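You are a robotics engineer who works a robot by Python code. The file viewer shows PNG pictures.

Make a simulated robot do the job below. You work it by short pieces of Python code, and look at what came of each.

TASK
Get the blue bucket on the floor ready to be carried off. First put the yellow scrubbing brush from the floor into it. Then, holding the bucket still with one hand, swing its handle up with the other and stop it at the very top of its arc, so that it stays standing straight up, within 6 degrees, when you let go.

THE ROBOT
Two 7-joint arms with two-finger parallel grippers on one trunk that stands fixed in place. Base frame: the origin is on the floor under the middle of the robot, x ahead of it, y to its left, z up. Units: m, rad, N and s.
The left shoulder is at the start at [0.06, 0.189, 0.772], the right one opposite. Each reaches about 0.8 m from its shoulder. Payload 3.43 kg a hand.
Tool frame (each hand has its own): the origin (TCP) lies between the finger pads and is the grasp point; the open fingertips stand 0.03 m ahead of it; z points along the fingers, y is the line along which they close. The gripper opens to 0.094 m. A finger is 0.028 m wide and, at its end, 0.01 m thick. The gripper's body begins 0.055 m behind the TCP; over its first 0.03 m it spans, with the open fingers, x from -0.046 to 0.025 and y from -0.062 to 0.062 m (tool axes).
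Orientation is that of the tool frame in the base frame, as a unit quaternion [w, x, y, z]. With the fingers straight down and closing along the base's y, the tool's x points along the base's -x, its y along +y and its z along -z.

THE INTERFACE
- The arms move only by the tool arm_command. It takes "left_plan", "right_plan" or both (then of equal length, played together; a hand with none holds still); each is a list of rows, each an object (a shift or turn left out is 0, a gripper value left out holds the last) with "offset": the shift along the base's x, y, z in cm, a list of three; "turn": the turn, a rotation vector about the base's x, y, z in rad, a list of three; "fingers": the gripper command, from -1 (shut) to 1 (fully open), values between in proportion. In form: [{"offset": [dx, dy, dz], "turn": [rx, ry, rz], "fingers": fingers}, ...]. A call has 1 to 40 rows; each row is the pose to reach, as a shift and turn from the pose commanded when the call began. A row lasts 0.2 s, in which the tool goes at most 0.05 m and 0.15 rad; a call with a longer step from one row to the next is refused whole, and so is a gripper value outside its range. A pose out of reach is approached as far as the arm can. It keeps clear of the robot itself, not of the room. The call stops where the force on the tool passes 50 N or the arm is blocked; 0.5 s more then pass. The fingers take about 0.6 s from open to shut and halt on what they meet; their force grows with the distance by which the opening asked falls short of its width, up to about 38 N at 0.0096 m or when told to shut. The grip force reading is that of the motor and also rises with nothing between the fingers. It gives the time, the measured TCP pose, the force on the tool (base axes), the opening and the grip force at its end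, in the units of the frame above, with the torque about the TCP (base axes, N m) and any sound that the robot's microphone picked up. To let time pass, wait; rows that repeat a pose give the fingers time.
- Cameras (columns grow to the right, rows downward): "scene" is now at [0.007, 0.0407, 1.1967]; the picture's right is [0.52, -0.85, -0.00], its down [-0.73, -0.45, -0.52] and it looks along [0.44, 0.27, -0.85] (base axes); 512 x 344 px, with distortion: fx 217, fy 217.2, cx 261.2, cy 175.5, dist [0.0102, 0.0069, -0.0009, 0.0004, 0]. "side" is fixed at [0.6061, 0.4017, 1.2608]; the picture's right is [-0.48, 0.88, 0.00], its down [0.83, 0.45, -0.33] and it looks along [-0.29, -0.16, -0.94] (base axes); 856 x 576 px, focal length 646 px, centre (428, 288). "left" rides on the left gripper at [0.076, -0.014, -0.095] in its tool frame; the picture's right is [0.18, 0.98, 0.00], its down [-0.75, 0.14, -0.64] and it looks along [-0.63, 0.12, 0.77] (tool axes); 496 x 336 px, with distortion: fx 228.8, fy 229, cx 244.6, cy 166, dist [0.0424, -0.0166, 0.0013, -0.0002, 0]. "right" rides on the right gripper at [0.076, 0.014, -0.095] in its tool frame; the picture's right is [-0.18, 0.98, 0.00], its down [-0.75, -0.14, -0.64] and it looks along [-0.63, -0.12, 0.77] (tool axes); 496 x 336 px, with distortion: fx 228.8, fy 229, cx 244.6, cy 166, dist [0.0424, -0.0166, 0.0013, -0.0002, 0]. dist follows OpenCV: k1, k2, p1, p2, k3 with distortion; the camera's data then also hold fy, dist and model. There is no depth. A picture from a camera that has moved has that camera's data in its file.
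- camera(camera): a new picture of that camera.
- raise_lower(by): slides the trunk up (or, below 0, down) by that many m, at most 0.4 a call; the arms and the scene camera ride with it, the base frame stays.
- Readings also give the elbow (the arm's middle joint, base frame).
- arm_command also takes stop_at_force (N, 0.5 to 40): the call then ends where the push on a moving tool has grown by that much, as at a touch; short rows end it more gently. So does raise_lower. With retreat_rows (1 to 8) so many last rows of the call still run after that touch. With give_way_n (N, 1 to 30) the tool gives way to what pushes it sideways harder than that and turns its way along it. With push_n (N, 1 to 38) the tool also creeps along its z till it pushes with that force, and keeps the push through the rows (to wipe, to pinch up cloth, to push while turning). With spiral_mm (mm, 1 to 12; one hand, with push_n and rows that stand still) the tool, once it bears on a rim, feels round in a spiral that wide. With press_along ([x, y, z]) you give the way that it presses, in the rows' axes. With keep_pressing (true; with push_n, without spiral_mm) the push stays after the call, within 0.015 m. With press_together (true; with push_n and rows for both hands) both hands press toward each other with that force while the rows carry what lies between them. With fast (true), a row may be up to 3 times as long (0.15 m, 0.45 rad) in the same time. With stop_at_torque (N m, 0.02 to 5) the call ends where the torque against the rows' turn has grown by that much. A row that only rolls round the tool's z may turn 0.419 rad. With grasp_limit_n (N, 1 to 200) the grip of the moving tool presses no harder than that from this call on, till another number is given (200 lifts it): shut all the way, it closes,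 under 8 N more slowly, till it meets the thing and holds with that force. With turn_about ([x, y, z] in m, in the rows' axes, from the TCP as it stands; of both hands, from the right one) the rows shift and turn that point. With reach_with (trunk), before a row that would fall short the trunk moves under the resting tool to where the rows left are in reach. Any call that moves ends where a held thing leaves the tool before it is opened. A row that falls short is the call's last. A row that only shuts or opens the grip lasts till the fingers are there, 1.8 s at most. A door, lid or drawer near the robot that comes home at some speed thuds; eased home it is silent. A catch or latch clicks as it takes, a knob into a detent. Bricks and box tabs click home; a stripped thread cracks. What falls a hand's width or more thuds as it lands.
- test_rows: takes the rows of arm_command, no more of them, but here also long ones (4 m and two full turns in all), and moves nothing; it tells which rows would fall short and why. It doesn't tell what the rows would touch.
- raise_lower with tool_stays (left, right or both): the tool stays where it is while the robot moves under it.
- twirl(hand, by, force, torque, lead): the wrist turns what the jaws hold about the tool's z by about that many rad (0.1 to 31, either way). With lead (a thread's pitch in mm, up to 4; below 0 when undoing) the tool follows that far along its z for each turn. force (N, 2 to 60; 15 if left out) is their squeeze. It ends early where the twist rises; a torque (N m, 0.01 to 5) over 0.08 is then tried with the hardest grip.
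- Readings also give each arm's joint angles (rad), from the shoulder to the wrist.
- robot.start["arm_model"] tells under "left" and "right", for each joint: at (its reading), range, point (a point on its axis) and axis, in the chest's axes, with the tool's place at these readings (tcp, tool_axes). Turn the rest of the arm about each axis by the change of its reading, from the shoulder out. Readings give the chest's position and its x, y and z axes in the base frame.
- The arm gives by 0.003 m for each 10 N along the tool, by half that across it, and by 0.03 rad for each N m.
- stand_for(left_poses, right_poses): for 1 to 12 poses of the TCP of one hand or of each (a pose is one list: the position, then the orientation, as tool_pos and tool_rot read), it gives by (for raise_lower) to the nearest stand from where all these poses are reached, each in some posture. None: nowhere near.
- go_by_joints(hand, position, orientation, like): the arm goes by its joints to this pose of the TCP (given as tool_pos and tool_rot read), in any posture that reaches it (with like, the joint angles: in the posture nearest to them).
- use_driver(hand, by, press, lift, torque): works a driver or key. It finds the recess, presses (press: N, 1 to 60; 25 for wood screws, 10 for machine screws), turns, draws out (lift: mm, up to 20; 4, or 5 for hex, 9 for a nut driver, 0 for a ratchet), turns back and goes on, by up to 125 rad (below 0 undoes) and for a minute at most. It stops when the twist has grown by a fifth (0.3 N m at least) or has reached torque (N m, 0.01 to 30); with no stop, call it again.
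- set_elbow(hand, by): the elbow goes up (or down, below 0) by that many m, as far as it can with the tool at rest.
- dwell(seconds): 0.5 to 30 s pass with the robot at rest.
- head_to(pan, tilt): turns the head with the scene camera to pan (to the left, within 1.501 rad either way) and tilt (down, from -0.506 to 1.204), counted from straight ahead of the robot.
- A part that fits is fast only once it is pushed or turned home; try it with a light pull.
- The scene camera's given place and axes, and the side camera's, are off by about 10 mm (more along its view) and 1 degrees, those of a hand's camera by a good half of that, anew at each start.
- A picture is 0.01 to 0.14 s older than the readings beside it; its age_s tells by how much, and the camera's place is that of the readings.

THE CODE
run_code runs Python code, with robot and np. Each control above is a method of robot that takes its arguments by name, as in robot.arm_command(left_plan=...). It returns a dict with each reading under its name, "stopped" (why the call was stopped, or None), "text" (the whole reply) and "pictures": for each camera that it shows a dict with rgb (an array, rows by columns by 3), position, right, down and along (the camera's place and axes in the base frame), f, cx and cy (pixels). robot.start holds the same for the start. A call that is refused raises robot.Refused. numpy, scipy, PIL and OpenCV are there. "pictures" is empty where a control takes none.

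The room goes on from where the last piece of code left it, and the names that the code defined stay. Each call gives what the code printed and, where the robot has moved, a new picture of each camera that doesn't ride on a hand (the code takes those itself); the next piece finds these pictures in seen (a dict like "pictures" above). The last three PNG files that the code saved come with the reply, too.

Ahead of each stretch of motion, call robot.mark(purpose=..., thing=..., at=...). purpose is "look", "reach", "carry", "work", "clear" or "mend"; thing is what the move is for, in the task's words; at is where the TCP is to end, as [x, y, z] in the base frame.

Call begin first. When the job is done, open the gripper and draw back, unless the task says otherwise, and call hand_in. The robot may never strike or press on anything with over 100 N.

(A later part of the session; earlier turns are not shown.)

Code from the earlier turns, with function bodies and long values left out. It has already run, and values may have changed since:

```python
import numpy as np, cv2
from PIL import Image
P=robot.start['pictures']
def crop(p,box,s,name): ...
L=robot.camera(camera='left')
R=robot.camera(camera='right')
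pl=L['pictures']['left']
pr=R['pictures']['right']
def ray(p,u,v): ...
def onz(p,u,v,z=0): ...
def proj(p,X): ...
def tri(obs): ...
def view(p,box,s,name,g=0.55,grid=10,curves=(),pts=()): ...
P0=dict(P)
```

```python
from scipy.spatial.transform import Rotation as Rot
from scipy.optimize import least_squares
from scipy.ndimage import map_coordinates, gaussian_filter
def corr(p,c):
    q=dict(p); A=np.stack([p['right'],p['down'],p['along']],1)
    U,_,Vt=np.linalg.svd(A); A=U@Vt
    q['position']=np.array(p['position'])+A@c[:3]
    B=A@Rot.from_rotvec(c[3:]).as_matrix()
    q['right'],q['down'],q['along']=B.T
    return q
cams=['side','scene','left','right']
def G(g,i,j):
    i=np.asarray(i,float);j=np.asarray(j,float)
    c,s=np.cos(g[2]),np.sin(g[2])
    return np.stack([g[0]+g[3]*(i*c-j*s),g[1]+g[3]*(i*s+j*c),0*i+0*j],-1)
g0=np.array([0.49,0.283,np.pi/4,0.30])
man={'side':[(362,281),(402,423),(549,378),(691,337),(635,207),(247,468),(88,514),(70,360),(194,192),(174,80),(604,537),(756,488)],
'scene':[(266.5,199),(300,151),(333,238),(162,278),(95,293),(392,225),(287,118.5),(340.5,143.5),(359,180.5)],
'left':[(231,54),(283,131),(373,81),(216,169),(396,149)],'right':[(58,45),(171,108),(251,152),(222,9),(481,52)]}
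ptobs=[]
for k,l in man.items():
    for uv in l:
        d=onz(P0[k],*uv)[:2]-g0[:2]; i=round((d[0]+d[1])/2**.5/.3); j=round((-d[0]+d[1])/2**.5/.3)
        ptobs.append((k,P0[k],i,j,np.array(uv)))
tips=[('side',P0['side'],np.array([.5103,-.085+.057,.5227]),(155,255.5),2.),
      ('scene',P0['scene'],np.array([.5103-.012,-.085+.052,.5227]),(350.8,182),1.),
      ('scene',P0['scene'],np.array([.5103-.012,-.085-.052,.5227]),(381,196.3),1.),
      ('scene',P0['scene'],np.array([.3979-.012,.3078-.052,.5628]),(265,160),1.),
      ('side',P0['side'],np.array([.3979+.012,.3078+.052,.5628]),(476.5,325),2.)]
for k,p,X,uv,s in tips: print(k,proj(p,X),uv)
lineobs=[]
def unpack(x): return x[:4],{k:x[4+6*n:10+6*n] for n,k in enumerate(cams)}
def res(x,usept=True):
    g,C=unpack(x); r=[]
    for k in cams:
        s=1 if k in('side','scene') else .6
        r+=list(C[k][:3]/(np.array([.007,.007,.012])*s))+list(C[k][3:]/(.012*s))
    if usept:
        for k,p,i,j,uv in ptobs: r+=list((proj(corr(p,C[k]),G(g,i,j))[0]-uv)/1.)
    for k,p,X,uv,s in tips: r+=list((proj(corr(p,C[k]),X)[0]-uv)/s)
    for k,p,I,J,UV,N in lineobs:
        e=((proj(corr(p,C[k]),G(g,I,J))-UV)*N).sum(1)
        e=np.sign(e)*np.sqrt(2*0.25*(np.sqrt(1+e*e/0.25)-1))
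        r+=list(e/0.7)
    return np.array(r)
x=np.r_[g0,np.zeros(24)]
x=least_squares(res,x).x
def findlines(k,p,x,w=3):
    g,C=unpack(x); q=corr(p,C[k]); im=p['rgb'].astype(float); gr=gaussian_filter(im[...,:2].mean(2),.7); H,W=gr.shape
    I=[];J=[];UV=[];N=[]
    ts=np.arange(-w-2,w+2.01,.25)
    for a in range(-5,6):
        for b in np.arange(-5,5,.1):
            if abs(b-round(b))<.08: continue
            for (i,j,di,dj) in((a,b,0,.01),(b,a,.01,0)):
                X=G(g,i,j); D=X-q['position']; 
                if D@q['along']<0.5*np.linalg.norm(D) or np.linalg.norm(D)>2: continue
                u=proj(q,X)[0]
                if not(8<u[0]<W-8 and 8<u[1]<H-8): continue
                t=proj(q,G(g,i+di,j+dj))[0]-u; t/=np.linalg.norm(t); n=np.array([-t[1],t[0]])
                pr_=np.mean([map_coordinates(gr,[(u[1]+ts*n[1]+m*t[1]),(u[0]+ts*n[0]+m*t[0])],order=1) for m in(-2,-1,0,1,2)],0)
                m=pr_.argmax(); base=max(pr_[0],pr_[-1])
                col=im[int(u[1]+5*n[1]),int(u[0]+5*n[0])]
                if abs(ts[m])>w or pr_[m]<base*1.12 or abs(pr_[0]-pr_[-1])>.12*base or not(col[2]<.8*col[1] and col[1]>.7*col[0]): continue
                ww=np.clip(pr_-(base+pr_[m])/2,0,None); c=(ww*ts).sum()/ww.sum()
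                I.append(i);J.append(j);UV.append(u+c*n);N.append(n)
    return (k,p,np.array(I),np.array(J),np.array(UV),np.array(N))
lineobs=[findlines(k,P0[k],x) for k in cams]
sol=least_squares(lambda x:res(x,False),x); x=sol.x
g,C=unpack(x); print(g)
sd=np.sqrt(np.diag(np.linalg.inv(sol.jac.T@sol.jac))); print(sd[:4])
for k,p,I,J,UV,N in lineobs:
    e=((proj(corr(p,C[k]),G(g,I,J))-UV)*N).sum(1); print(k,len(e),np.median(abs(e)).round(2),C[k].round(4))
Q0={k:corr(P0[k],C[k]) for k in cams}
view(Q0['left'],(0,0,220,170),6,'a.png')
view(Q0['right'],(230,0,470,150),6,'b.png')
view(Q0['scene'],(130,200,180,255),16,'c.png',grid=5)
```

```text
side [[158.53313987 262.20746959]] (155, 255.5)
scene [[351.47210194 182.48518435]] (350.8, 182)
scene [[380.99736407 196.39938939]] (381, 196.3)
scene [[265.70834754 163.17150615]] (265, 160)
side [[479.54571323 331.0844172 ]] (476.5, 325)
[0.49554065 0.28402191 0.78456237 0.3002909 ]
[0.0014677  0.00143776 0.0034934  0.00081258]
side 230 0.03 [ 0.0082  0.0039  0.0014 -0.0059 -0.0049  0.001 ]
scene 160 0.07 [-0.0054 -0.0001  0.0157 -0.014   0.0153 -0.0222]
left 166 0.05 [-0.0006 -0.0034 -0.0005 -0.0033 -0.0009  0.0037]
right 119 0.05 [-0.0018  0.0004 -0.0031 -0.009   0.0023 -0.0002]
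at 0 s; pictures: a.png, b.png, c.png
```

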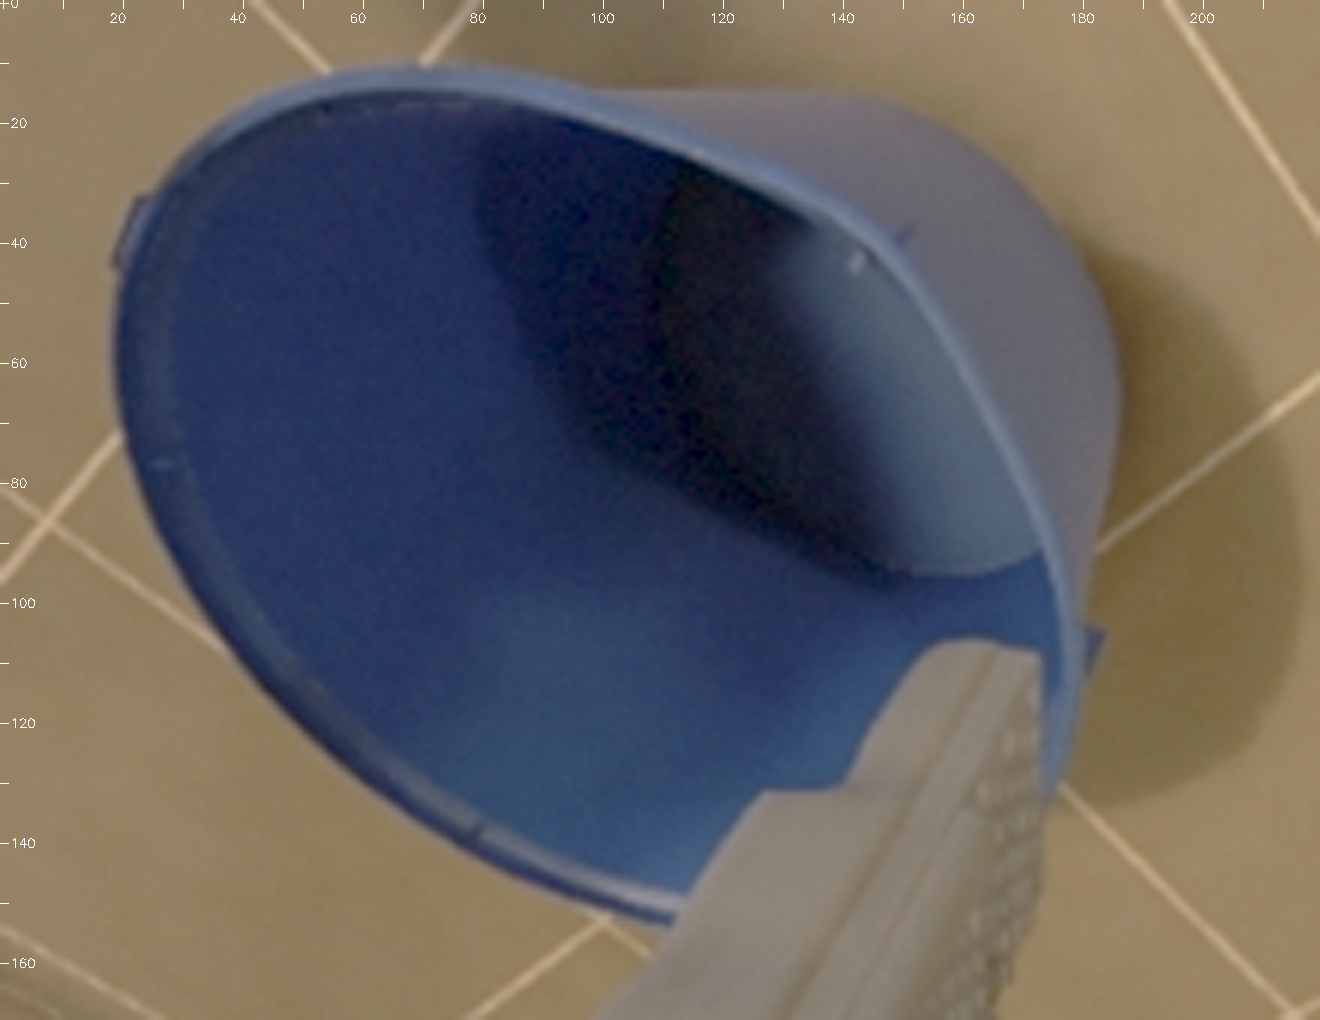

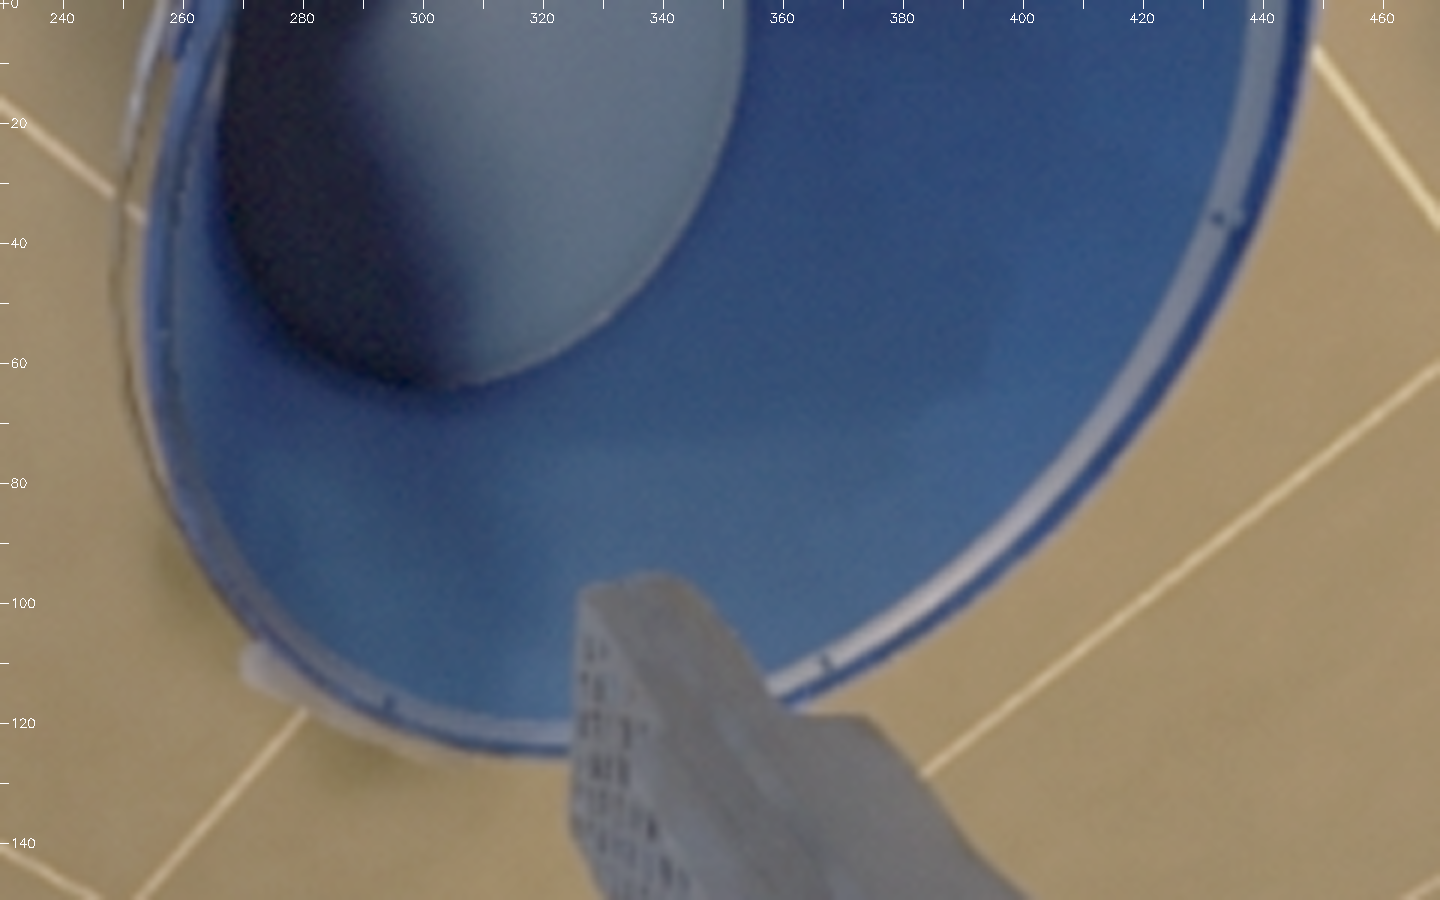

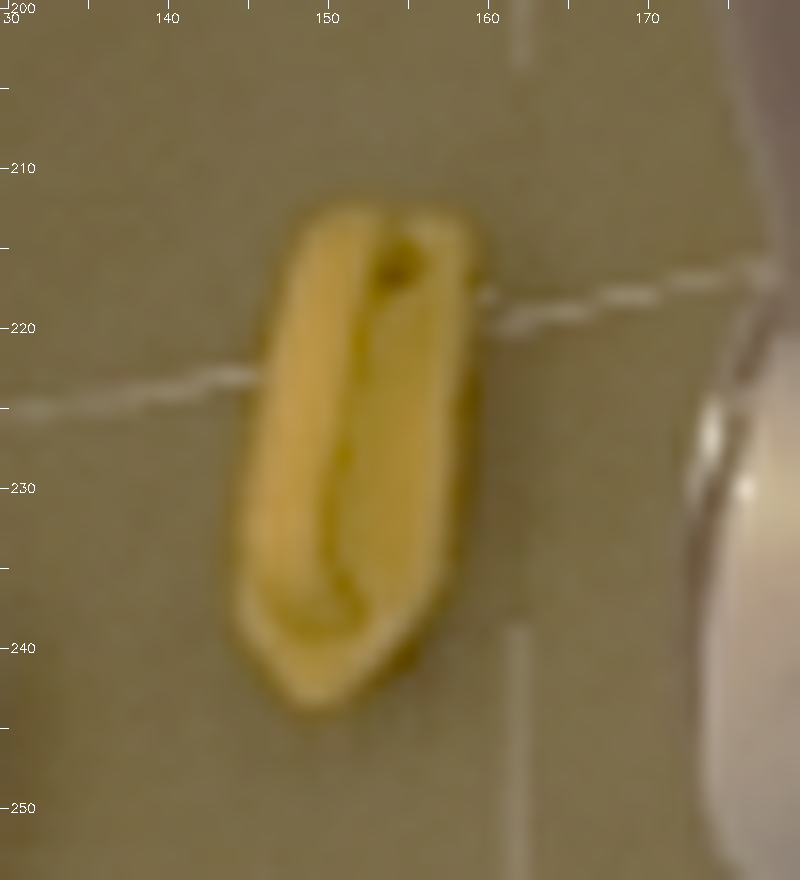

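```python
S,Sc,Lc,Rc=[Q0[k] for k in cams]
np.set_printoptions(precision=4,suppress=True,linewidth=150)
print('rib spout',tri([(S,332.5,329),(Lc,142.5,43)]))
print('rib opp',tri([(S,172.8,402.5),(Lc,79.5,138),(Rc,294.5,117)]))
print('rib2',tri([(S,190,319),(Lc,27.5,76.5),(Rc,257,55)]))
# rim outer edge points
s5=lambda X,Y:(140+(X+.5)/5-.5,260+(Y+.5)/5-.5)
l6=lambda X,Y:((X+.5)/6-.5,(Y+.5)/6-.5)
r6=lambda X,Y:(230+(X+.5)/6-.5,(Y+.5)/6-.5)
rim=[(S,s5(*a)) for a in[(121,570),(178,358),(620,101),(855,177),(520,984),(220,856),(920,778),(270,238),(990,640)]]+\
    [(Lc,l6(*a)) for a in[(113,340),(122,435),(224,650),(605,916),(420,62),(330,72),(200,140),(1086,660),(1060,785)]]+\
    [(Rc,r6(*a)) for a in[(141,290),(147,215),(530,759),(1313,50),(1245,250),(800,706),(178,60)]]
def rr(v): return [np.linalg.norm(onz(p,*uv,v[2])[:2]-v[:2])-v[3] for p,uv in rim]
so=least_squares(rr,[.55,.06,.25,.13]); print('rim',so.x,np.round(so.fun*1000,1)); rimv=so.x
bot=[(S,s5(*a)) for a in[(770,410),(482,660),(580,885),(975,545)]]+[(Lc,l6(*a)) for a in[(655,290),(955,575),(1035,552),(760,495)]]+[(Rc,r6(*a)) for a in[(747,20),(610,320),(430,390),(218,140),(280,320)]]
so=least_squares(lambda v:[np.linalg.norm(onz(p,*uv,v[2])[:2]-v[:2])-v[3] for p,uv in bot],[.55,.06,.01,.1]); print('bottom',so.x,np.round(so.fun*1000,1))
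print('brush tip',tri([(S,694.5,267),(Sc,149,243.8)]))
print('brush rear corner',tri([(S,704,345),(Sc,159,212.8)]))
print('post base rear',tri([(S,711.5,335),(Sc,154,216)]))
print('post base front',tri([(S,695.5,278.5),(Sc,151,238)]))
print('bar front',tri([(S,709,278),(Sc,147.3,235.5)]))
print('bar rear',tri([(S,722.5,329),(Sc,150.3,215)]))
for z in(.03,.04,.06,.07,.08): print(z,onz(S,709,278,z),onz(S,722.5,329,z),onz(Sc,147.3,235.5,z),onz(Sc,150.3,215,z))
print('pedal',onz(S,735,240,.02),onz(S,753,276,.02),'bin',onz(S,772,275,.0),onz(S,827,298,0),onz(S,755,230,0))
print('cab',onz(S,827,349,0.0),onz(Sc,117,212,0),onz(Sc,131,94,0))
print('toilet',onz(S,560,100,0),onz(S,600,103,0),onz(S,720,73,0))
print('base',onz(S,520,120,.1),onz(S,275,170,.2),onz(S,390,240,.2))
```

```text
rib spout (array([0.4412, 0.1388, 0.2527]), [array([-0.2, -0.1]), array([0.2, 0.1])])
rib opp (array([ 0.6617, -0.0161,  0.2541]), [array([-0.1,  0.3]), array([-0.2, -0. ]), array([ 0.1, -0.1])])
rib2 (array([ 0.5383, -0.0714,  0.254 ]), [array([0.1, 0.2]), array([0.1, 0.7]), array([-0.3, -0.8])])
rim [0.5516 0.0616 0.2605 0.1401] [-1.  -0.1  1.   1.9  0.2  0.7 -0.3  0.5 -0.4 -1.5 -0.9  1.6  2.4  0.6  0.1 -1.1  1.   0.1 -0.7 -0.8 -0.7 -0.4 -2.  -0.6  0.3]
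bottom [0.5518 0.0623 0.0057 0.1012] [ 0.2 -1.  -0.8 -0.2 -0.6 -0.2 -0.8  0.1 -0.1  1.4  0.6  0.9  0.5]
brush tip (array([-0.0592,  0.6549,  0.0282]), [array([-0.4,  0.1]), array([-0.2, -0. ])])
brush rear corner (array([0.088 , 0.7287, 0.0376]), [array([ 0.1, -0. ]), array([0., 0.])])
post base rear (array([0.0612, 0.7356, 0.0383]), [array([ 1.1, -0.2]), array([0.4, 0. ])])
post base front (array([-0.0326,  0.664 ,  0.0365]), [array([-0.4,  0.1]), array([-0.1, -0. ])])
bar front (array([-0.0341,  0.6807,  0.0566]), [array([-1.7,  0.3]), array([-0.7, -0.1])])
bar rear (array([0.0529, 0.7415, 0.0649]), [array([ 0.3, -0.1]), array([0.1, 0. ])])
0.03 [-0.0505  0.6894  0.03  ] [0.0371 0.7507 0.03  ] [-0.0335  0.6925  0.03  ] [0.0539 0.7637 0.03  ]
0.04 [-0.0452  0.6871  0.04  ] [0.0417 0.7479 0.04  ] [-0.0331  0.6869  0.04  ] [0.0535 0.7575 0.04  ]
0.06 [-0.0345  0.6826  0.06  ] [0.051  0.7423 0.06  ] [-0.0324  0.6758  0.06  ] [0.0528 0.7451 0.06  ]
0.07 [-0.0292  0.6803  0.07  ] [0.0556 0.7396 0.07  ] [-0.032   0.6702  0.07  ] [0.0524 0.7389 0.07  ]
0.08 [-0.0238  0.678   0.08  ] [0.0602 0.7368 0.08  ] [-0.0316  0.6646  0.08  ] [0.052  0.7327 0.08  ]
pedal [-0.1607  0.7088  0.02  ] [-0.1028  0.7684  0.02  ] bin [-0.1351  0.8078  0.    ] [-0.1409  0.9225  0.    ] [-0.2151  0.7427  0.    ]
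cab [-0.0374  0.9552  0.    ] [-0.0318  0.9502  0.    ] [0.6815 1.6528 0.    ]
toilet [-0.3111  0.2437  0.    ] [-0.3474  0.327   0.    ] [-0.5549  0.5377  0.    ]
base [-0.1543  0.2047  0.1   ] [ 0.2243 -0.1276  0.2   ] [0.2439 0.1289 0.2   ]
at 0 s; pictures: none, as the robot has not moved
```

```python
def onplane(p,u,v,X0,n):
    o,d=ray(p,u,v); return o+d*((X0-o)@n)/(d@n)
cB=np.array([.5516,.0616,0]); an=np.arctan2(-.1549,.2205); uB=np.array([np.cos(an),np.sin(an),0]); aB=np.array([-uB[1],uB[0],0]); Z=np.array([0,0,1.])
loc=lambda X:np.array([(X-cB)@uB,(X-cB)@aB,X[2]])
print(np.degrees(an))
print('pivot',loc(onplane(S,*s5(750,955),cB,uB)),loc(onplane(S,*s5(748,945),cB,uB)))
# sleeve: ends (centre of the end faces), symmetric in a
for z in(.16,.18,.19,.2,.21,.22,.23):
    print(z,loc(onz(S,*s5(195,866),z)),loc(onz(S,*s5(108,612),z)),'| R',loc(onz(Rc,*r6(256,662),z)))
print('sleeve end',[loc(tri([(S,*s5(195,864)),(Rc,*r6(256,662))])[0])],tri([(S,*s5(195,864)),(Rc,*r6(256,662))])[1])
b1=onz(S,695.5,278.5,.037);b2=onz(S,711.7,334.7,.037); tip=onz(S,694.5,267,.036); rear=onz(S,715,343.5,.037)
print(b1,b2,tip,rear)
db=(b2-b1)/np.linalg.norm(b2-b1); nb=np.array([-db[1],db[0],0]); print(np.degrees(np.arctan2(db[1],db[0])))
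for uv in[(715.3,302),(709,304),(722,300),(709,278),(722.5,329)]: print(uv,onplane(S,*uv,b1,nb))
print('bar width',(onz(S,722,300,.07)-onz(S,709,304,.07))@nb, 'body half',(onz(S,692,310,.033)-b1)@nb)
view(Q0['scene'],(315,180,355,230),20,'c.png',grid=5,g=.45)
view(Q0['side'],(150,370,230,465),11,'a.png',grid=5,g=.6)
```

```text
-35.087823711049765
pivot [0.     0.1458 0.2483] [0.     0.1421 0.2446]
0.16 [0.1695 0.0221 0.16  ] [ 0.1683 -0.0726  0.16  ] | R [ 0.1777 -0.0155  0.16  ]
0.18 [0.1636 0.0275 0.18  ] [ 0.1624 -0.0655  0.18  ] | R [ 0.1697 -0.0221  0.18  ]
0.19 [0.1606 0.0301 0.19  ] [ 0.1594 -0.0619  0.19  ] | R [ 0.1656 -0.0254  0.19  ]
0.2 [0.1576 0.0328 0.2   ] [ 0.1565 -0.0584  0.2   ] | R [ 0.1616 -0.0287  0.2   ]
0.21 [0.1547 0.0355 0.21  ] [ 0.1535 -0.0549  0.21  ] | R [ 0.1576 -0.032   0.21  ]
0.22 [0.1517 0.0382 0.22  ] [ 0.1506 -0.0513  0.22  ] | R [ 0.1535 -0.0353  0.22  ]
0.23 [0.1487 0.0409 0.23  ] [ 0.1476 -0.0478  0.23  ] | R [ 0.1495 -0.0386  0.23  ]
sleeve end [array([0.1938, 0.0041, 0.1018])] [array([-4.2,  0.9]), array([ 1.5, -2.3])]
[-0.0328  0.6645  0.037 ] [0.0613 0.7344 0.037 ] [-0.0556  0.654   0.036 ] [0.0748 0.7462 0.037 ]
36.59614113322587
(715.3, 302) [0.0203 0.704  0.088 ]
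(709, 304) [0.0168 0.7014 0.0616]
(722, 300) [0.0241 0.7068 0.1148]
(709, 278) [-0.018   0.6755  0.091 ]
(722.5, 329) [0.0626 0.7354 0.0852]
bar width 0.026976538287051682 body half -0.022667211804967884
at 0 s; pictures: c.png, a.png
```

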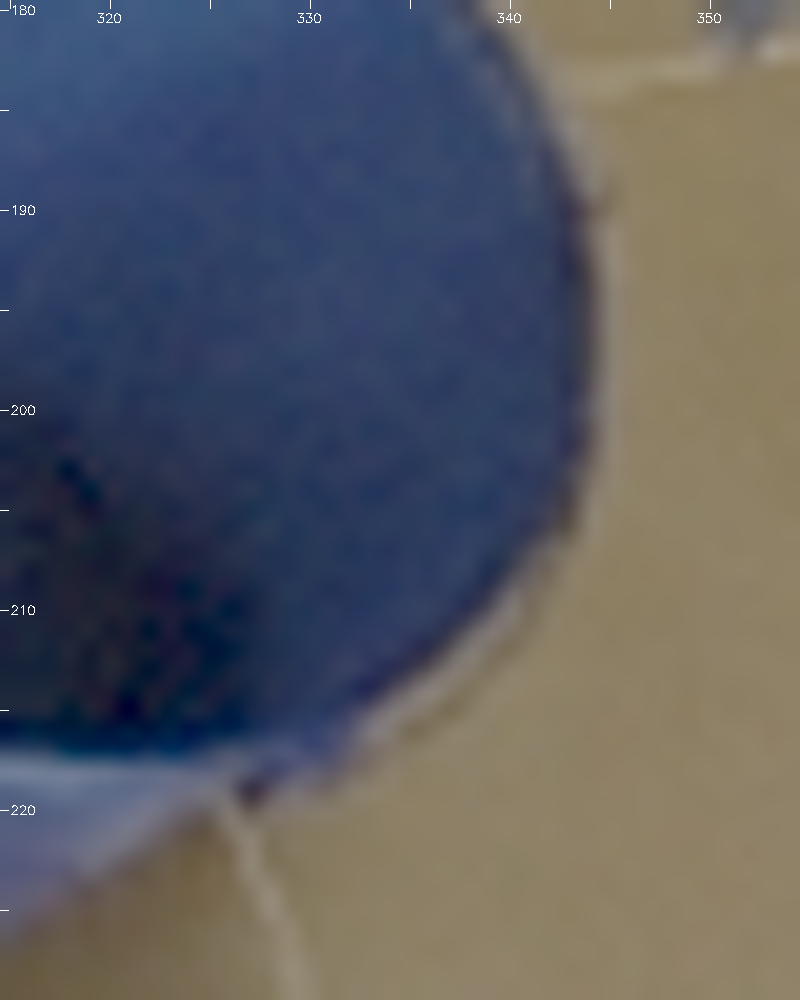

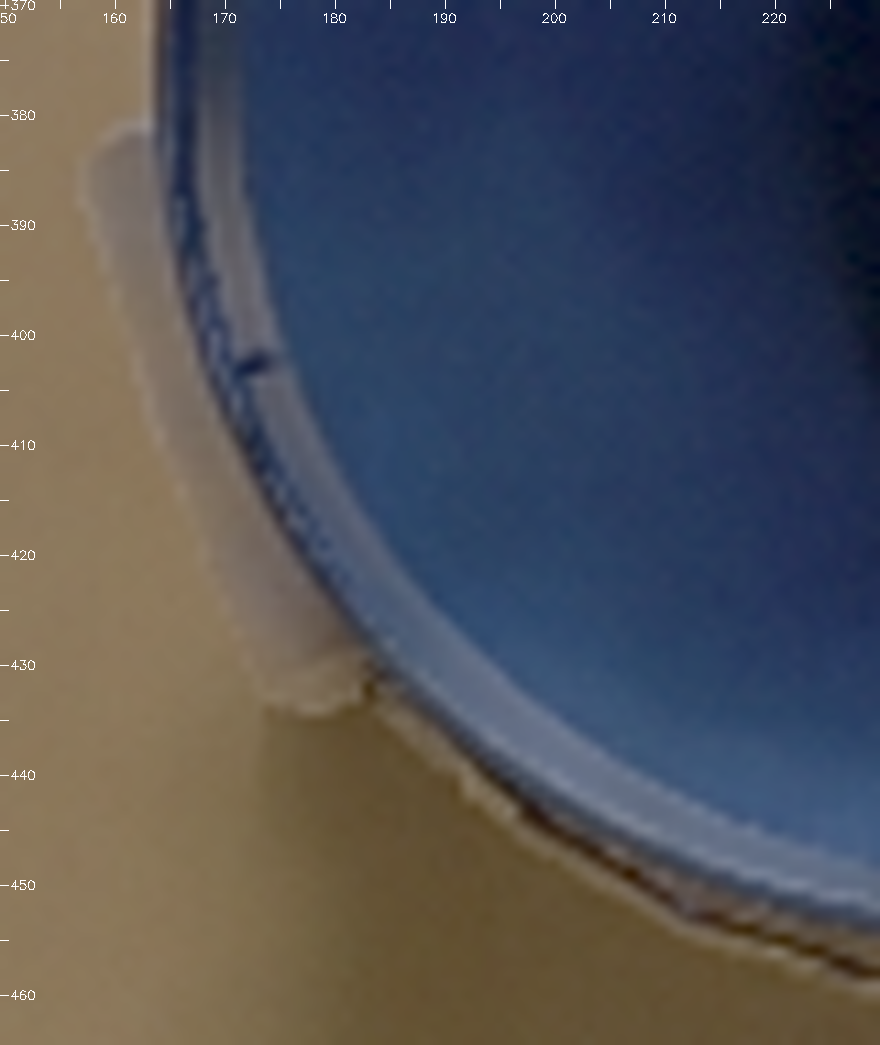

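```python
AM=robot.start['arm_model']
def fk(h,q,cz):
    m=AM[h]; Rm=np.eye(3); t=np.zeros(3); pts=[]
    for i in range(7):
        p=np.array(m['point'][i]); ax=np.array(m['axis'][i]); ax=ax/np.linalg.norm(ax)
        pts.append(Rm@p+t)
        Ri=Rot.from_rotvec(ax*(q[i]-m['at'][i])).as_matrix()
        t=t+Rm@(p-Ri@p); Rm=Rm@Ri
    o=np.array([.0012,.0007,cz])
    return Rm@np.array(m['tcp'])+t+o, Rm@np.array(m['tool_axes']).T, np.array(pts)+o
def ik(h,X,Rm,cz,q0):
    rg=np.array(AM[h]['range']); q0=np.clip(q0,rg[:,0]+1e-3,rg[:,1]-1e-3)
    def f(q):
        p,M,_=fk(h,q,cz); return np.r_[(p-X)*5,Rot.from_matrix(M@Rm.T).as_rotvec(),(q-q0)*.002]
    s=least_squares(f,q0,bounds=(rg[:,0],rg[:,1])); return s.x,np.linalg.norm(s.fun[:6])
def down(yaw): return Rot.from_rotvec([0,0,np.radians(yaw)]).as_matrix()@np.diag([-1.,1,-1])
def quat(M): q=Rot.from_matrix(M).as_quat(); return [q[3],q[0],q[1],q[2]]
def mat(q): return Rot.from_quat([q[1],q[2],q[3],q[0]]).as_matrix()
def hpose(th,beta=5,rad=.156,a=-.045,zp=.246):
    th=np.radians(th);b=np.radians(beta); r=np.cos(th)*uB+np.sin(th)*Z
    z=np.cos(b)*aB-np.sin(b)*r; x_=np.cos(b)*r+np.sin(b)*aB
    return cB+zp*Z+rad*r+a*aB, np.stack([x_,np.cross(z,x_),z],1)
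az=np.radians(107)
LP=[(np.array([.02,.705,.085]),down(36.6)),(np.array([.02,.705,.2]),down(36.6)),(cB+[0,0,.39],down(20)),(cB+[0,0,.09],down(20)),(cB+[.134*np.cos(az),.134*np.sin(az),.255],down(17))]
for cz in(.43,.47,.52):
    print('cz',cz)
    q=np.array(AM['left']['at'])
    for X,M in LP:
        q,e=ik('left',X,M,cz,q); print(' L',X,q.round(2),round(e,3))
    for q in (np.array([0,1.2,.3,.8,1.2,-1.2,0]),np.array([0,1.2,.3,.8,-1.2,-1.2,0]),np.array([0,1.2,.3,.8,-1.9,.9,0]),np.array([0,1.2,.3,.8,1.9,.9,0])):
        for th,b in((0,5),(45,5),(90,5)):
            q,e=ik('right',*hpose(th,b),cz,q); print(' R',th,q.round(2),round(e,3))
        print()
print(robot.stand_for(left_poses=[list(X)+quat(M) for X,M in LP],right_poses=[list(hpose(t)[0])+quat(hpose(t)[1]) for t in(0,45,90)])['text'])
```

```text
cz 0.43
 L [0.02  0.705 0.085] [ 1.65  1.26  0.16  1.01 -0.    0.72 -1.01] 0.0
 L [0.02  0.705 0.2  ] [ 1.65  0.99  0.13  1.17 -0.    0.86 -1.01] 0.0
 L [0.5516 0.0616 0.39  ] [-0.25  0.72 -0.22  1.53  0.    0.96  0.6 ] 0.162
 L [0.5516 0.0616 0.09  ] [-0.25  1.32 -0.08  1.24  0.    0.66  0.6 ] 0.0
 L [0.5124 0.1897 0.255 ] [ 0.    0.81 -0.09  1.69  0.    0.74  0.29] 0.0
 R 0 [ 0.11  1.2   0.45  0.85 -1.23 -1.32 -0.97] 0.0
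 R 45 [ 0.05  0.65  0.68  1.17 -1.2  -1.23 -1.75] 0.0
 R 90 [-0.13  0.15  0.94  1.5  -0.95 -1.12 -2.7 ] 0.0

 R 0 [ 0.11  1.17  0.54  0.76 -1.24 -1.32 -0.94] 0.0
 R 45 [ 0.05  0.59  0.8   1.06 -1.21 -1.21 -1.71] 0.0
 R 90 [-0.13  0.06  1.1   1.38 -0.97 -1.09 -2.65] 0.0

 R 0 [ 0.11  1.12  0.72  0.56 -1.25 -1.3  -0.88] 0.0
 R 45 [ 0.05  0.5   1.07  0.79 -1.25 -1.18 -1.62] 0.0
 R 90 [-0.13 -0.12  1.43  1.09 -1.03 -1.02 -2.52] 0.0

 R 0 [0.04 0.87 1.31 0.03 1.87 0.96 2.44] 0.239
 R 45 [0.01 0.37 1.66 0.03 1.77 0.96 1.84] 0.118
 R 90 [-0.14 -0.23  1.66  0.87  2.05  0.96  0.73] 0.009

cz 0.47
 L [0.02  0.705 0.085] [ 1.65  1.38  0.13  0.93 -0.    0.7  -1.01] 0.0
 L [0.02  0.705 0.2  ] [ 1.65  1.08  0.13  1.14 -0.    0.79 -1.01] 0.0
 L [0.5516 0.0616 0.39  ] [-0.25  0.81 -0.22  1.5   0.    0.96  0.6 ] 0.099
 L [0.5516 0.0616 0.09  ] [-0.25  1.44 -0.09  1.16  0.    0.63  0.6 ] 0.0
 L [0.5124 0.1897 0.255 ] [ 0.    0.89 -0.08  1.69  0.    0.65  0.29] 0.0
 R 0 [ 0.11  1.35  0.41  0.74 -1.23 -1.33 -0.97] 0.0
 R 45 [ 0.05  0.75  0.69  1.11 -1.18 -1.25 -1.81] 0.0
 R 90 [-0.13  0.25  0.98  1.45 -0.91 -1.18 -2.78] 0.0

 R 0 [ 0.11  1.32  0.5   0.66 -1.24 -1.32 -0.95] 0.0
 R 45 [ 0.05  0.7   0.82  0.99 -1.2  -1.23 -1.77] 0.0
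 R 90 [-0.13  0.16  1.14  1.32 -0.93 -1.15 -2.73] 0.0

 R 0 [ 0.11  1.29  0.67  0.45 -1.26 -1.3  -0.88] 0.0
 R 45 [ 0.05  0.6   1.11  0.7  -1.23 -1.2  -1.66] 0.0
 R 90 [-0.13 -0.03  1.51  0.99 -1.   -1.06 -2.59] 0.0

 R 0 [0.04 1.02 1.21 0.03 1.89 0.96 2.39] 0.253
 R 45 [0.01 0.45 1.66 0.03 1.83 0.96 1.74] 0.131
 R 90 [-0.15 -0.13  1.66  0.85  2.11  0.96  0.64] 0.046

cz 0.52
 L [0.02  0.705 0.085] [ 1.65  1.58  0.07  0.78 -0.    0.71 -1.01] 0.0
 L [0.02  0.705 0.2  ] [ 1.65  1.21  0.11  1.09 -0.    0.73 -1.01] 0.0
 L [0.5516 0.0616 0.39  ] [-0.25  0.93 -0.21  1.45  0.    0.96  0.6 ] 0.028
 L [0.5516 0.0616 0.09  ] [-0.25  1.61 -0.12  1.01  0.    0.64  0.6 ] 0.0
 L [0.5124 0.1897 0.255 ] [ 0.    1.   -0.07  1.66  0.    0.55  0.29] 0.0
 R 0 [ 0.11  1.58  0.3   0.59 -1.24 -1.32 -0.95] 0.0
 R 45 [ 0.05  0.9   0.67  1.04 -1.16 -1.27 -1.87] 0.0
 R 90 [-0.13  0.41  0.98  1.4  -0.88 -1.25 -2.87] 0.0

 R 0 [ 0.11  1.57  0.38  0.5  -1.24 -1.31 -0.92] 0.0
 R 45 [ 0.05  0.85  0.81  0.91 -1.18 -1.26 -1.83] 0.0
 R 90 [-0.13  0.31  1.16  1.25 -0.9  -1.21 -2.82] 0.0

 R 0 [-0.36  0.93  1.47  0.03 -2.86  0.68  1.3 ] 0.928
 R 45 [-0.39  0.27  1.66  0.41 -2.86  0.49  0.44] 0.826
 R 90 [-0.59 -0.16  1.66  1.05 -2.86  0.79 -0.24] 0.613

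 R 0 [0.04 1.24 1.03 0.03 1.9  0.96 2.35] 0.267
 R 45 [0.   0.61 1.59 0.03 1.87 0.96 1.65] 0.153
 R 90 [-0.16  0.02  1.66  0.79  2.16  0.96  0.55] 0.091

by: None
at 0 s; pictures: scene, side
```

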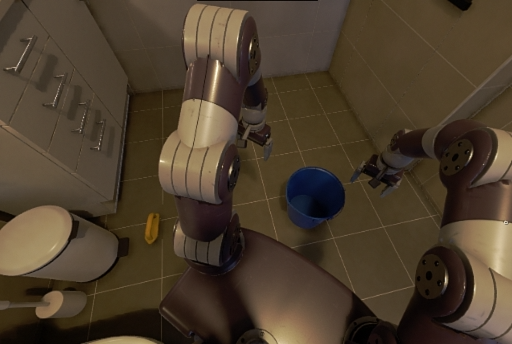

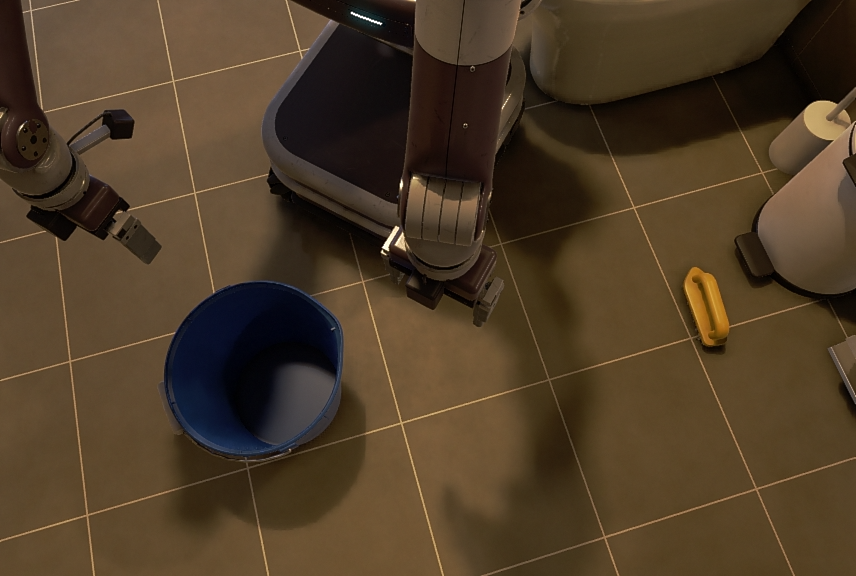

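```python
from scipy.spatial.transform import Slerp
from scipy.interpolate import PchipInterpolator, CubicSpline
st=robot.start
CMD={h:(np.array(st[h+'_tool_pos']),mat(st[h+'_tool_rot'])) for h in('left','right')}
def ease(n,ramp=.25):
    t=(np.arange(n)+.5)/n; v=np.minimum(1,np.minimum(t,1-t)/ramp); v=np.sin(v*np.pi/2); return np.cumsum(v)/v.sum()
def rows(h,poses,fing=None):
    X0,M0=CMD[h]; out=[]
    for i,(X,M) in enumerate(poses):
        r={'offset':[float(v) for v in (X-X0)*100],'turn':[float(v) for v in Rot.from_matrix(M@M0.T).as_rotvec()]}
        if fing is not None:
            f=fing if np.isscalar(fing) else fing[i]
            if f is not None: r['fingers']=float(f)
        out.append(r)
    return out
def steps(h,poses):
    ps=[CMD[h]]+list(poses)
    return max(np.linalg.norm(a[0]-b[0]) for a,b in zip(ps,ps[1:])).round(4),max(Rot.from_matrix(a[1]@b[1].T).magnitude() for a,b in zip(ps,ps[1:]))
def resample(fn,n,ramp=.25):
    s=np.linspace(0,1,301); ps=[fn(t) for t in s]
    d=np.r_[0,np.cumsum([max(np.linalg.norm(a[0]-b[0])/.05,Rot.from_matrix(a[1]@b[1].T).magnitude()/.15)+1e-9 for a,b in zip(ps,ps[1:])])]
    return [fn(t) for t in np.interp(ease(n,ramp)*d[-1],d,s)]
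def path(h,way,n,ramp=.25):
    ps=[CMD[h]]+list(way)
    d=np.r_[0,np.cumsum([max(np.linalg.norm(a[0]-b[0]),Rot.from_matrix(a[1]@b[1].T).magnitude()/3)**.75 for a,b in zip(ps,ps[1:])])]; d/=d[-1]
    fx=PchipInterpolator(d,np.array([p[0] for p in ps])); sl=Slerp(d,Rot.from_matrix(np.array([p[1] for p in ps])))
    return resample(lambda t:(fx(t),sl(np.clip(t,0,1)).as_matrix()),n,ramp)
def show(r):
    print({k:r[k] for k in r if k not in('text','pictures','chest axes','head pan, tilt')})
def go(L=None,R=None,fl=None,fr=None,test=False,**kw):
    global last
    a={}
    if L is not None: a['left_plan']=rows('left',L,fl)
    if R is not None: a['right_plan']=rows('right',R,fr)
    if test: print(robot.test_rows(**a)['text']); return
    r=robot.arm_command(**a,**kw); last=r
    for h,pp in(('left',L),('right',R)):
        if pp is not None:
            CMD[h]=pp[-1] if r['stopped'] is None else (np.array(r[h+'_tool_pos']),mat(r[h+'_tool_rot']))
    print(r['text']); return r
DZ=.27
Xr,Mr=hpose(0,5); Xpre=Xr-.10*aB+.02*uB+.035*Z
q0=np.array(AM['right']['at']); q1,e=ik('right',Xpre+DZ*Z,Mr,.7717,np.array([.2,.9,.3,1.3,-1.2,-1.3,-1])); print(q1,e)
pA=fk('right',q0,.7717); 
def fr_(t):
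    w=np.full(7,t); w[4]=np.clip((t-.3)/.7,0,1)**1.5
    X,M,_=fk('right',q0+(q1-q0)*w,.7717)
    M=Rot.from_rotvec((1-t)*Rot.from_matrix(CMD['right'][1]@pA[1].T).as_rotvec()).as_matrix()@Rot.from_matrix(M).as_matrix()
    return X+(1-t)*(CMD['right'][0]-pA[0]),M
n=22
Rp=resample(fr_,n,.2)
Xb=np.array([.020,.706,.085])
Lp=path('left',[(np.array([.27,.55,.54]),down(20)),(np.array([.020,.706,.21+DZ]),down(36.6))],n,.2)
print(steps('right',Rp),steps('left',Lp)); print(np.array([p[0] for p in Rp])[::3])
go(Lp,Rp,test=True)
print(robot.stand_for(left_poses=[list(X)+quat(M) for X,M in LP[:2]+LP[3:]],right_poses=[list(hpose(t)[0])+quat(hpose(t)[1]) for t in(0,45,90)])['text'])
print('wall',onz(Sc,437,215),onz(Sc,405,172),onz(Sc,370,138))
```

```text
[ 0.3163  1.3265  0.2811  1.0277 -1.3884 -1.4689 -1.0725] 4.679871809763883e-06
(np.float64(0.0367), 0.15379769653053224) (np.float64(0.0311), 0.04129447936031556)
[[ 0.5169 -0.0868  0.5503]
 [ 0.5965 -0.1176  0.5311]
 [ 0.6775 -0.1735  0.5324]
 [ 0.7169 -0.2057  0.5473]
 [ 0.7275 -0.2086  0.5612]
 [ 0.707  -0.1904  0.5658]
 [ 0.6524 -0.1665  0.5582]
 [ 0.6123 -0.1582  0.551 ]]
every row is in reach
by: -0.3
wall [ 0.9446 -0.5957  0.    ] [ 1.1435 -0.3683  0.    ] [ 1.2981 -0.0869  0.    ]
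at 0 s; pictures: scene, side
```

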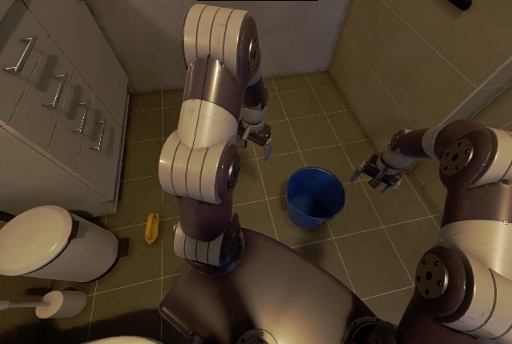

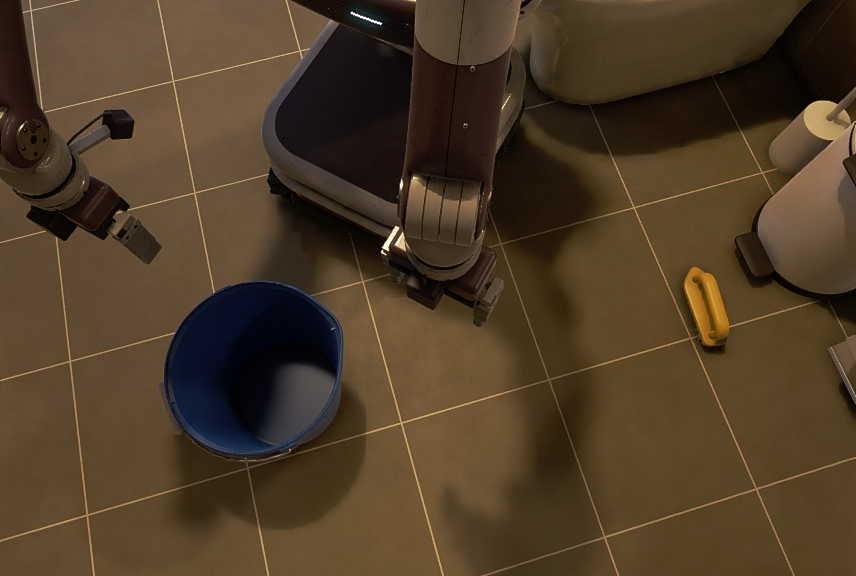

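```python
DZ=.30
q1,e=ik('right',Xpre+DZ*Z,Mr,.7717,np.array([.2,.9,.3,1.3,-1.2,-1.3,-1])); print(q1,e)
def fr_(t):
    w=np.full(7,t); w[4]=np.clip((t-.3)/.7,0,1)**1.3
    qq=q0+(q1-q0)*w; X=CMD['right'][0]*(1-t)+(Xpre+DZ*Z)*t
    s=least_squares(lambda a:np.r_[fk('right',np.r_[a,qq[4:]],.7717)[0]-X,(a[2]-qq[2])*.1],qq[:4])
    _,M,_=fk('right',np.r_[s.x,qq[4:]],.7717)
    M=Rot.from_rotvec((1-t)*Rot.from_matrix(CMD['right'][1]@pA[1].T).as_rotvec()).as_matrix()@Rot.from_matrix(M).as_matrix()
    return X,M
n=23
Rp=resample(fr_,n,.2)
Lp=path('left',[(np.array([.25,.53,.55]),down(19)),(np.array([.020,.706,.20+DZ]),down(36.6))],n,.2)
print(steps('right',Rp),steps('left',Lp))
go(Lp,Rp,test=True)
```

```text
[ 0.3163  1.2245  0.3007  1.1011 -1.3892 -1.4672 -1.0637] 3.50283112546683e-06
(np.float64(0.01), 0.1430691073649465) (np.float64(0.0288), 0.036188537340927196)
every row is in reach
at 0 s; pictures: scene, side
```

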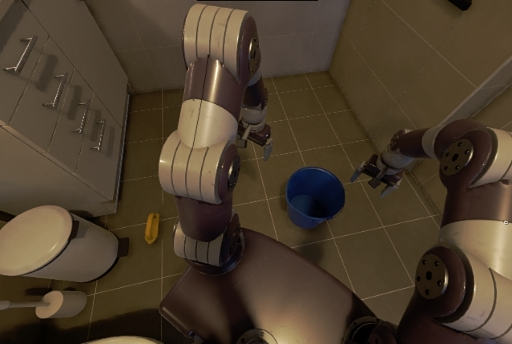

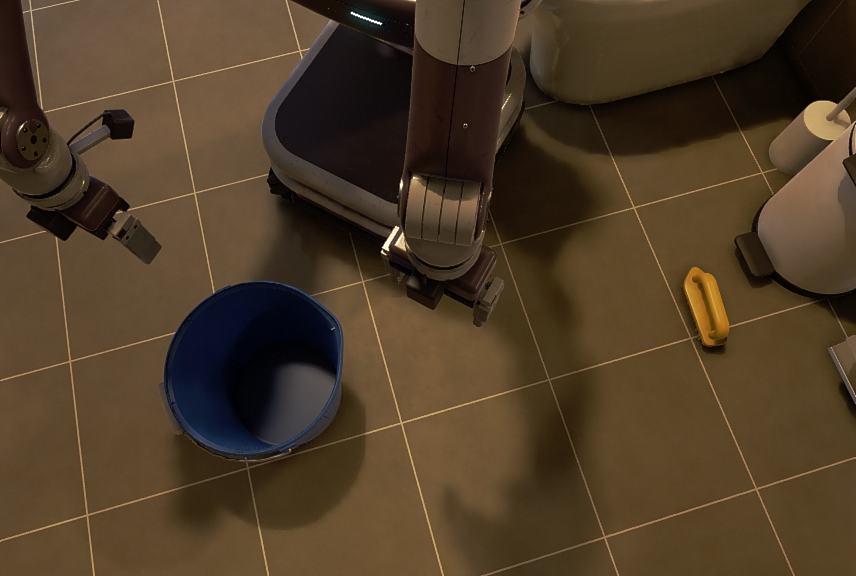

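```python
robot.mark(purpose='reach',thing='yellow scrubbing brush',at=[0.02,0.706,0.082])
r=go(Lp,Rp,fl=np.linspace(1,.5,n),fr=np.linspace(1,.2,n))
def snap(k):
    p=robot.camera(camera=k)['pictures'][k]; return p,corr(p,C[k])
pl1,Lc1=snap('left'); pr1,Rc1=snap('right')
view(Lc1,(0,0,496,336),2,'a.png',grid=20); view(Rc1,(0,0,496,336),2,'b.png',grid=20)
```

```text
t: 6.1
left_tool_pos: [0.0207, 0.7047, 0.5007]
left_tool_rot: [0.0, -0.312, 0.95, 0.0]
left_ft_force: [0.2, 1.0, 0.0]
left_wrist_torque: [-0.02, 0.02, -0.03]
left_finger_gap: 0.0695
left_grip_force: 0.1
left_joint angles: [1.651, 1.037, 0.216, 1.084, 0.002, 0.805, -1.018]
left_elbow: [0.0387, 0.4871, 0.8705]
right_tool_pos: [0.6122, -0.1582, 0.5836]
right_tool_rot: [0.684, -0.682, 0.186, -0.182]
right_ft_force: [0.7, 0.1, 0.3]
right_wrist_torque: [0.01, 0.02, -0.02]
right_finger_gap: 0.0558
right_grip_force: 0.0
right_joint angles: [0.318, 1.159, 0.433, 1.011, -1.391, -1.468, -1.038]
right_elbow: [0.3487, -0.2846, 0.7972]
left joints allow a turn about the tool's z of: [1.92, -4.014]
right joints allow a turn about the tool's z of: [4.014, -2.094]
trunk travel left (down, up): [-0.344, 0.646]
chest position: [-0.0006, 0.0001, 0.7713]
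chest axes: [[1.0, 0.0, -0.0009], [0.0, 1.0, -0.0012], [0.0009, 0.0012, 1.0]]
head pan, tilt: [0.553, 1.025]
at 6 s; pictures: scene, side, a.png, b.png
```

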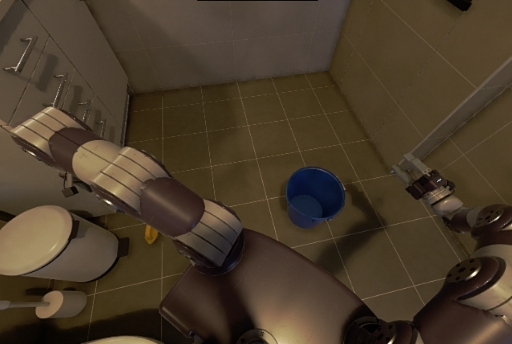

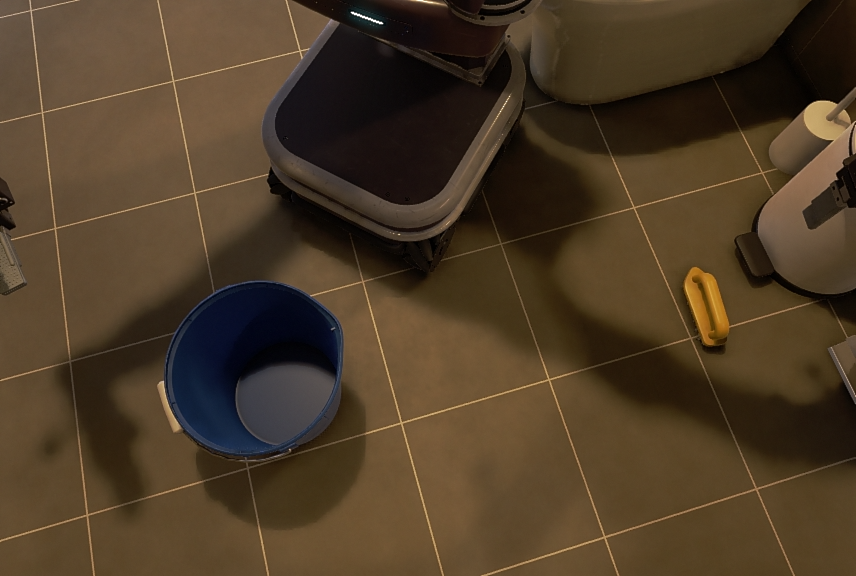

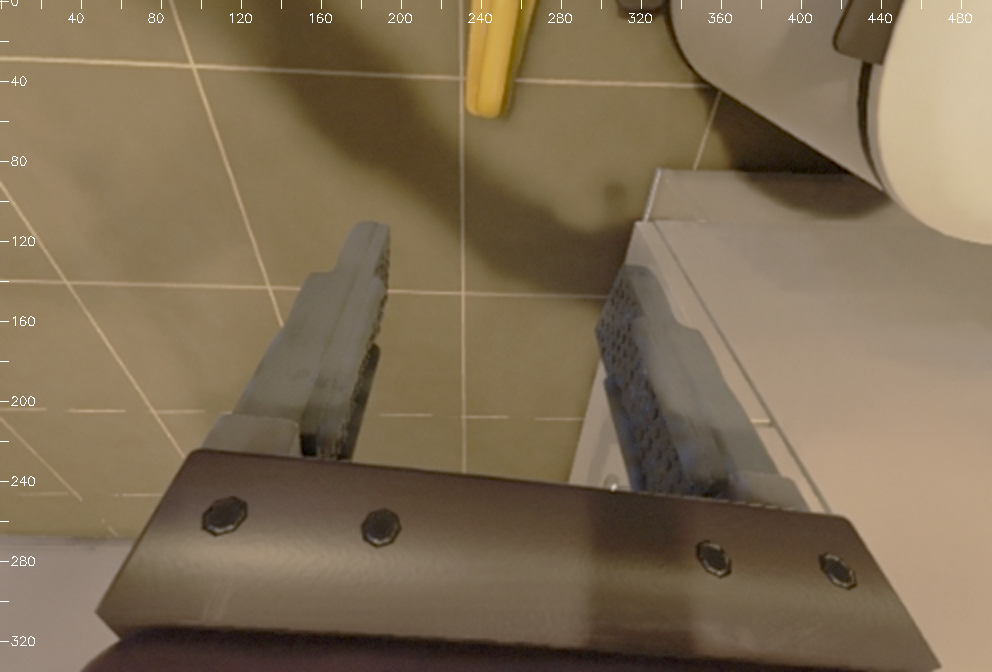

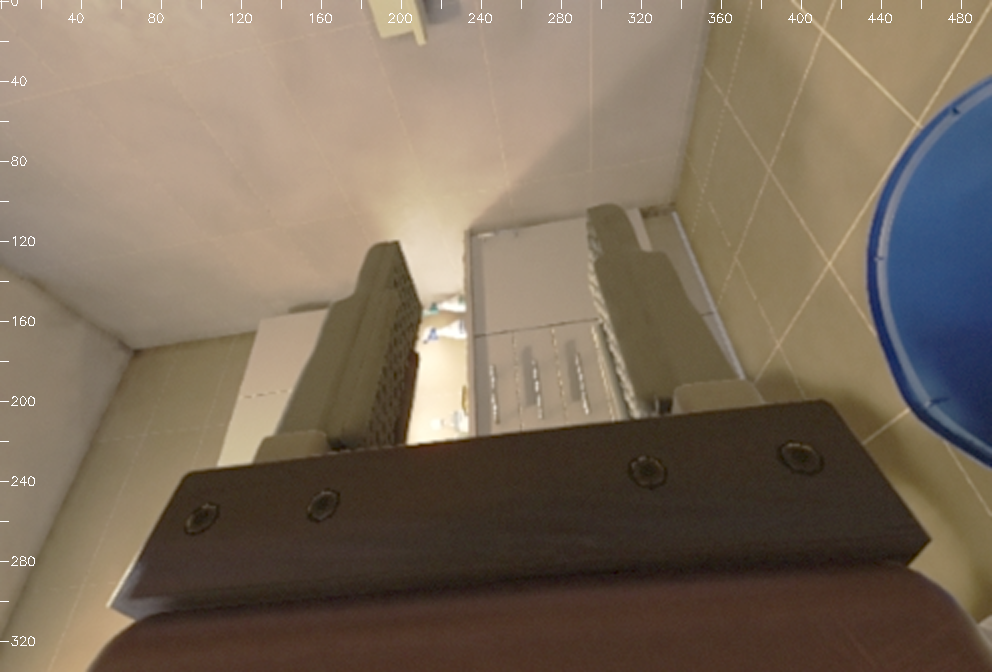

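```python
for uv in[(85,343),(110,337),(135,336),(162,343)]: print('toilet lid',onz(Sc,*uv,.42))
for z in(.62,.68): print('chest corner',onz(Sc,160,303,z),onz(Sc,192,337,z))
for z in(.3,.35,.4): print('bin lid',onz(Sc,74,232,z),onz(Lc1,420,22,z))
S1=corr(seen['side'],C['side'])
view(S1,(260,0,700,200),3,'a.png',grid=20)
```

```text
toilet lid [-0.3105  0.3934  0.42  ]
toilet lid [-0.268   0.3476  0.42  ]
toilet lid [-0.2313  0.2914  0.42  ]
toilet lid [-0.2035  0.2167  0.42  ]
chest corner [-0.0997  0.2279  0.62  ] [-0.1081  0.1279  0.62  ]
chest corner [-0.0879  0.2089  0.68  ] [-0.0954  0.1196  0.68  ]
bin lid [-0.1657  0.793   0.3   ] [-0.1426  0.8071  0.3   ]
bin lid [-0.1557  0.7509  0.35  ] [-0.1242  0.7796  0.35  ]
bin lid [-0.1457  0.7088  0.4   ] [-0.1058  0.7521  0.4   ]
at 6 s; pictures: a.png
```

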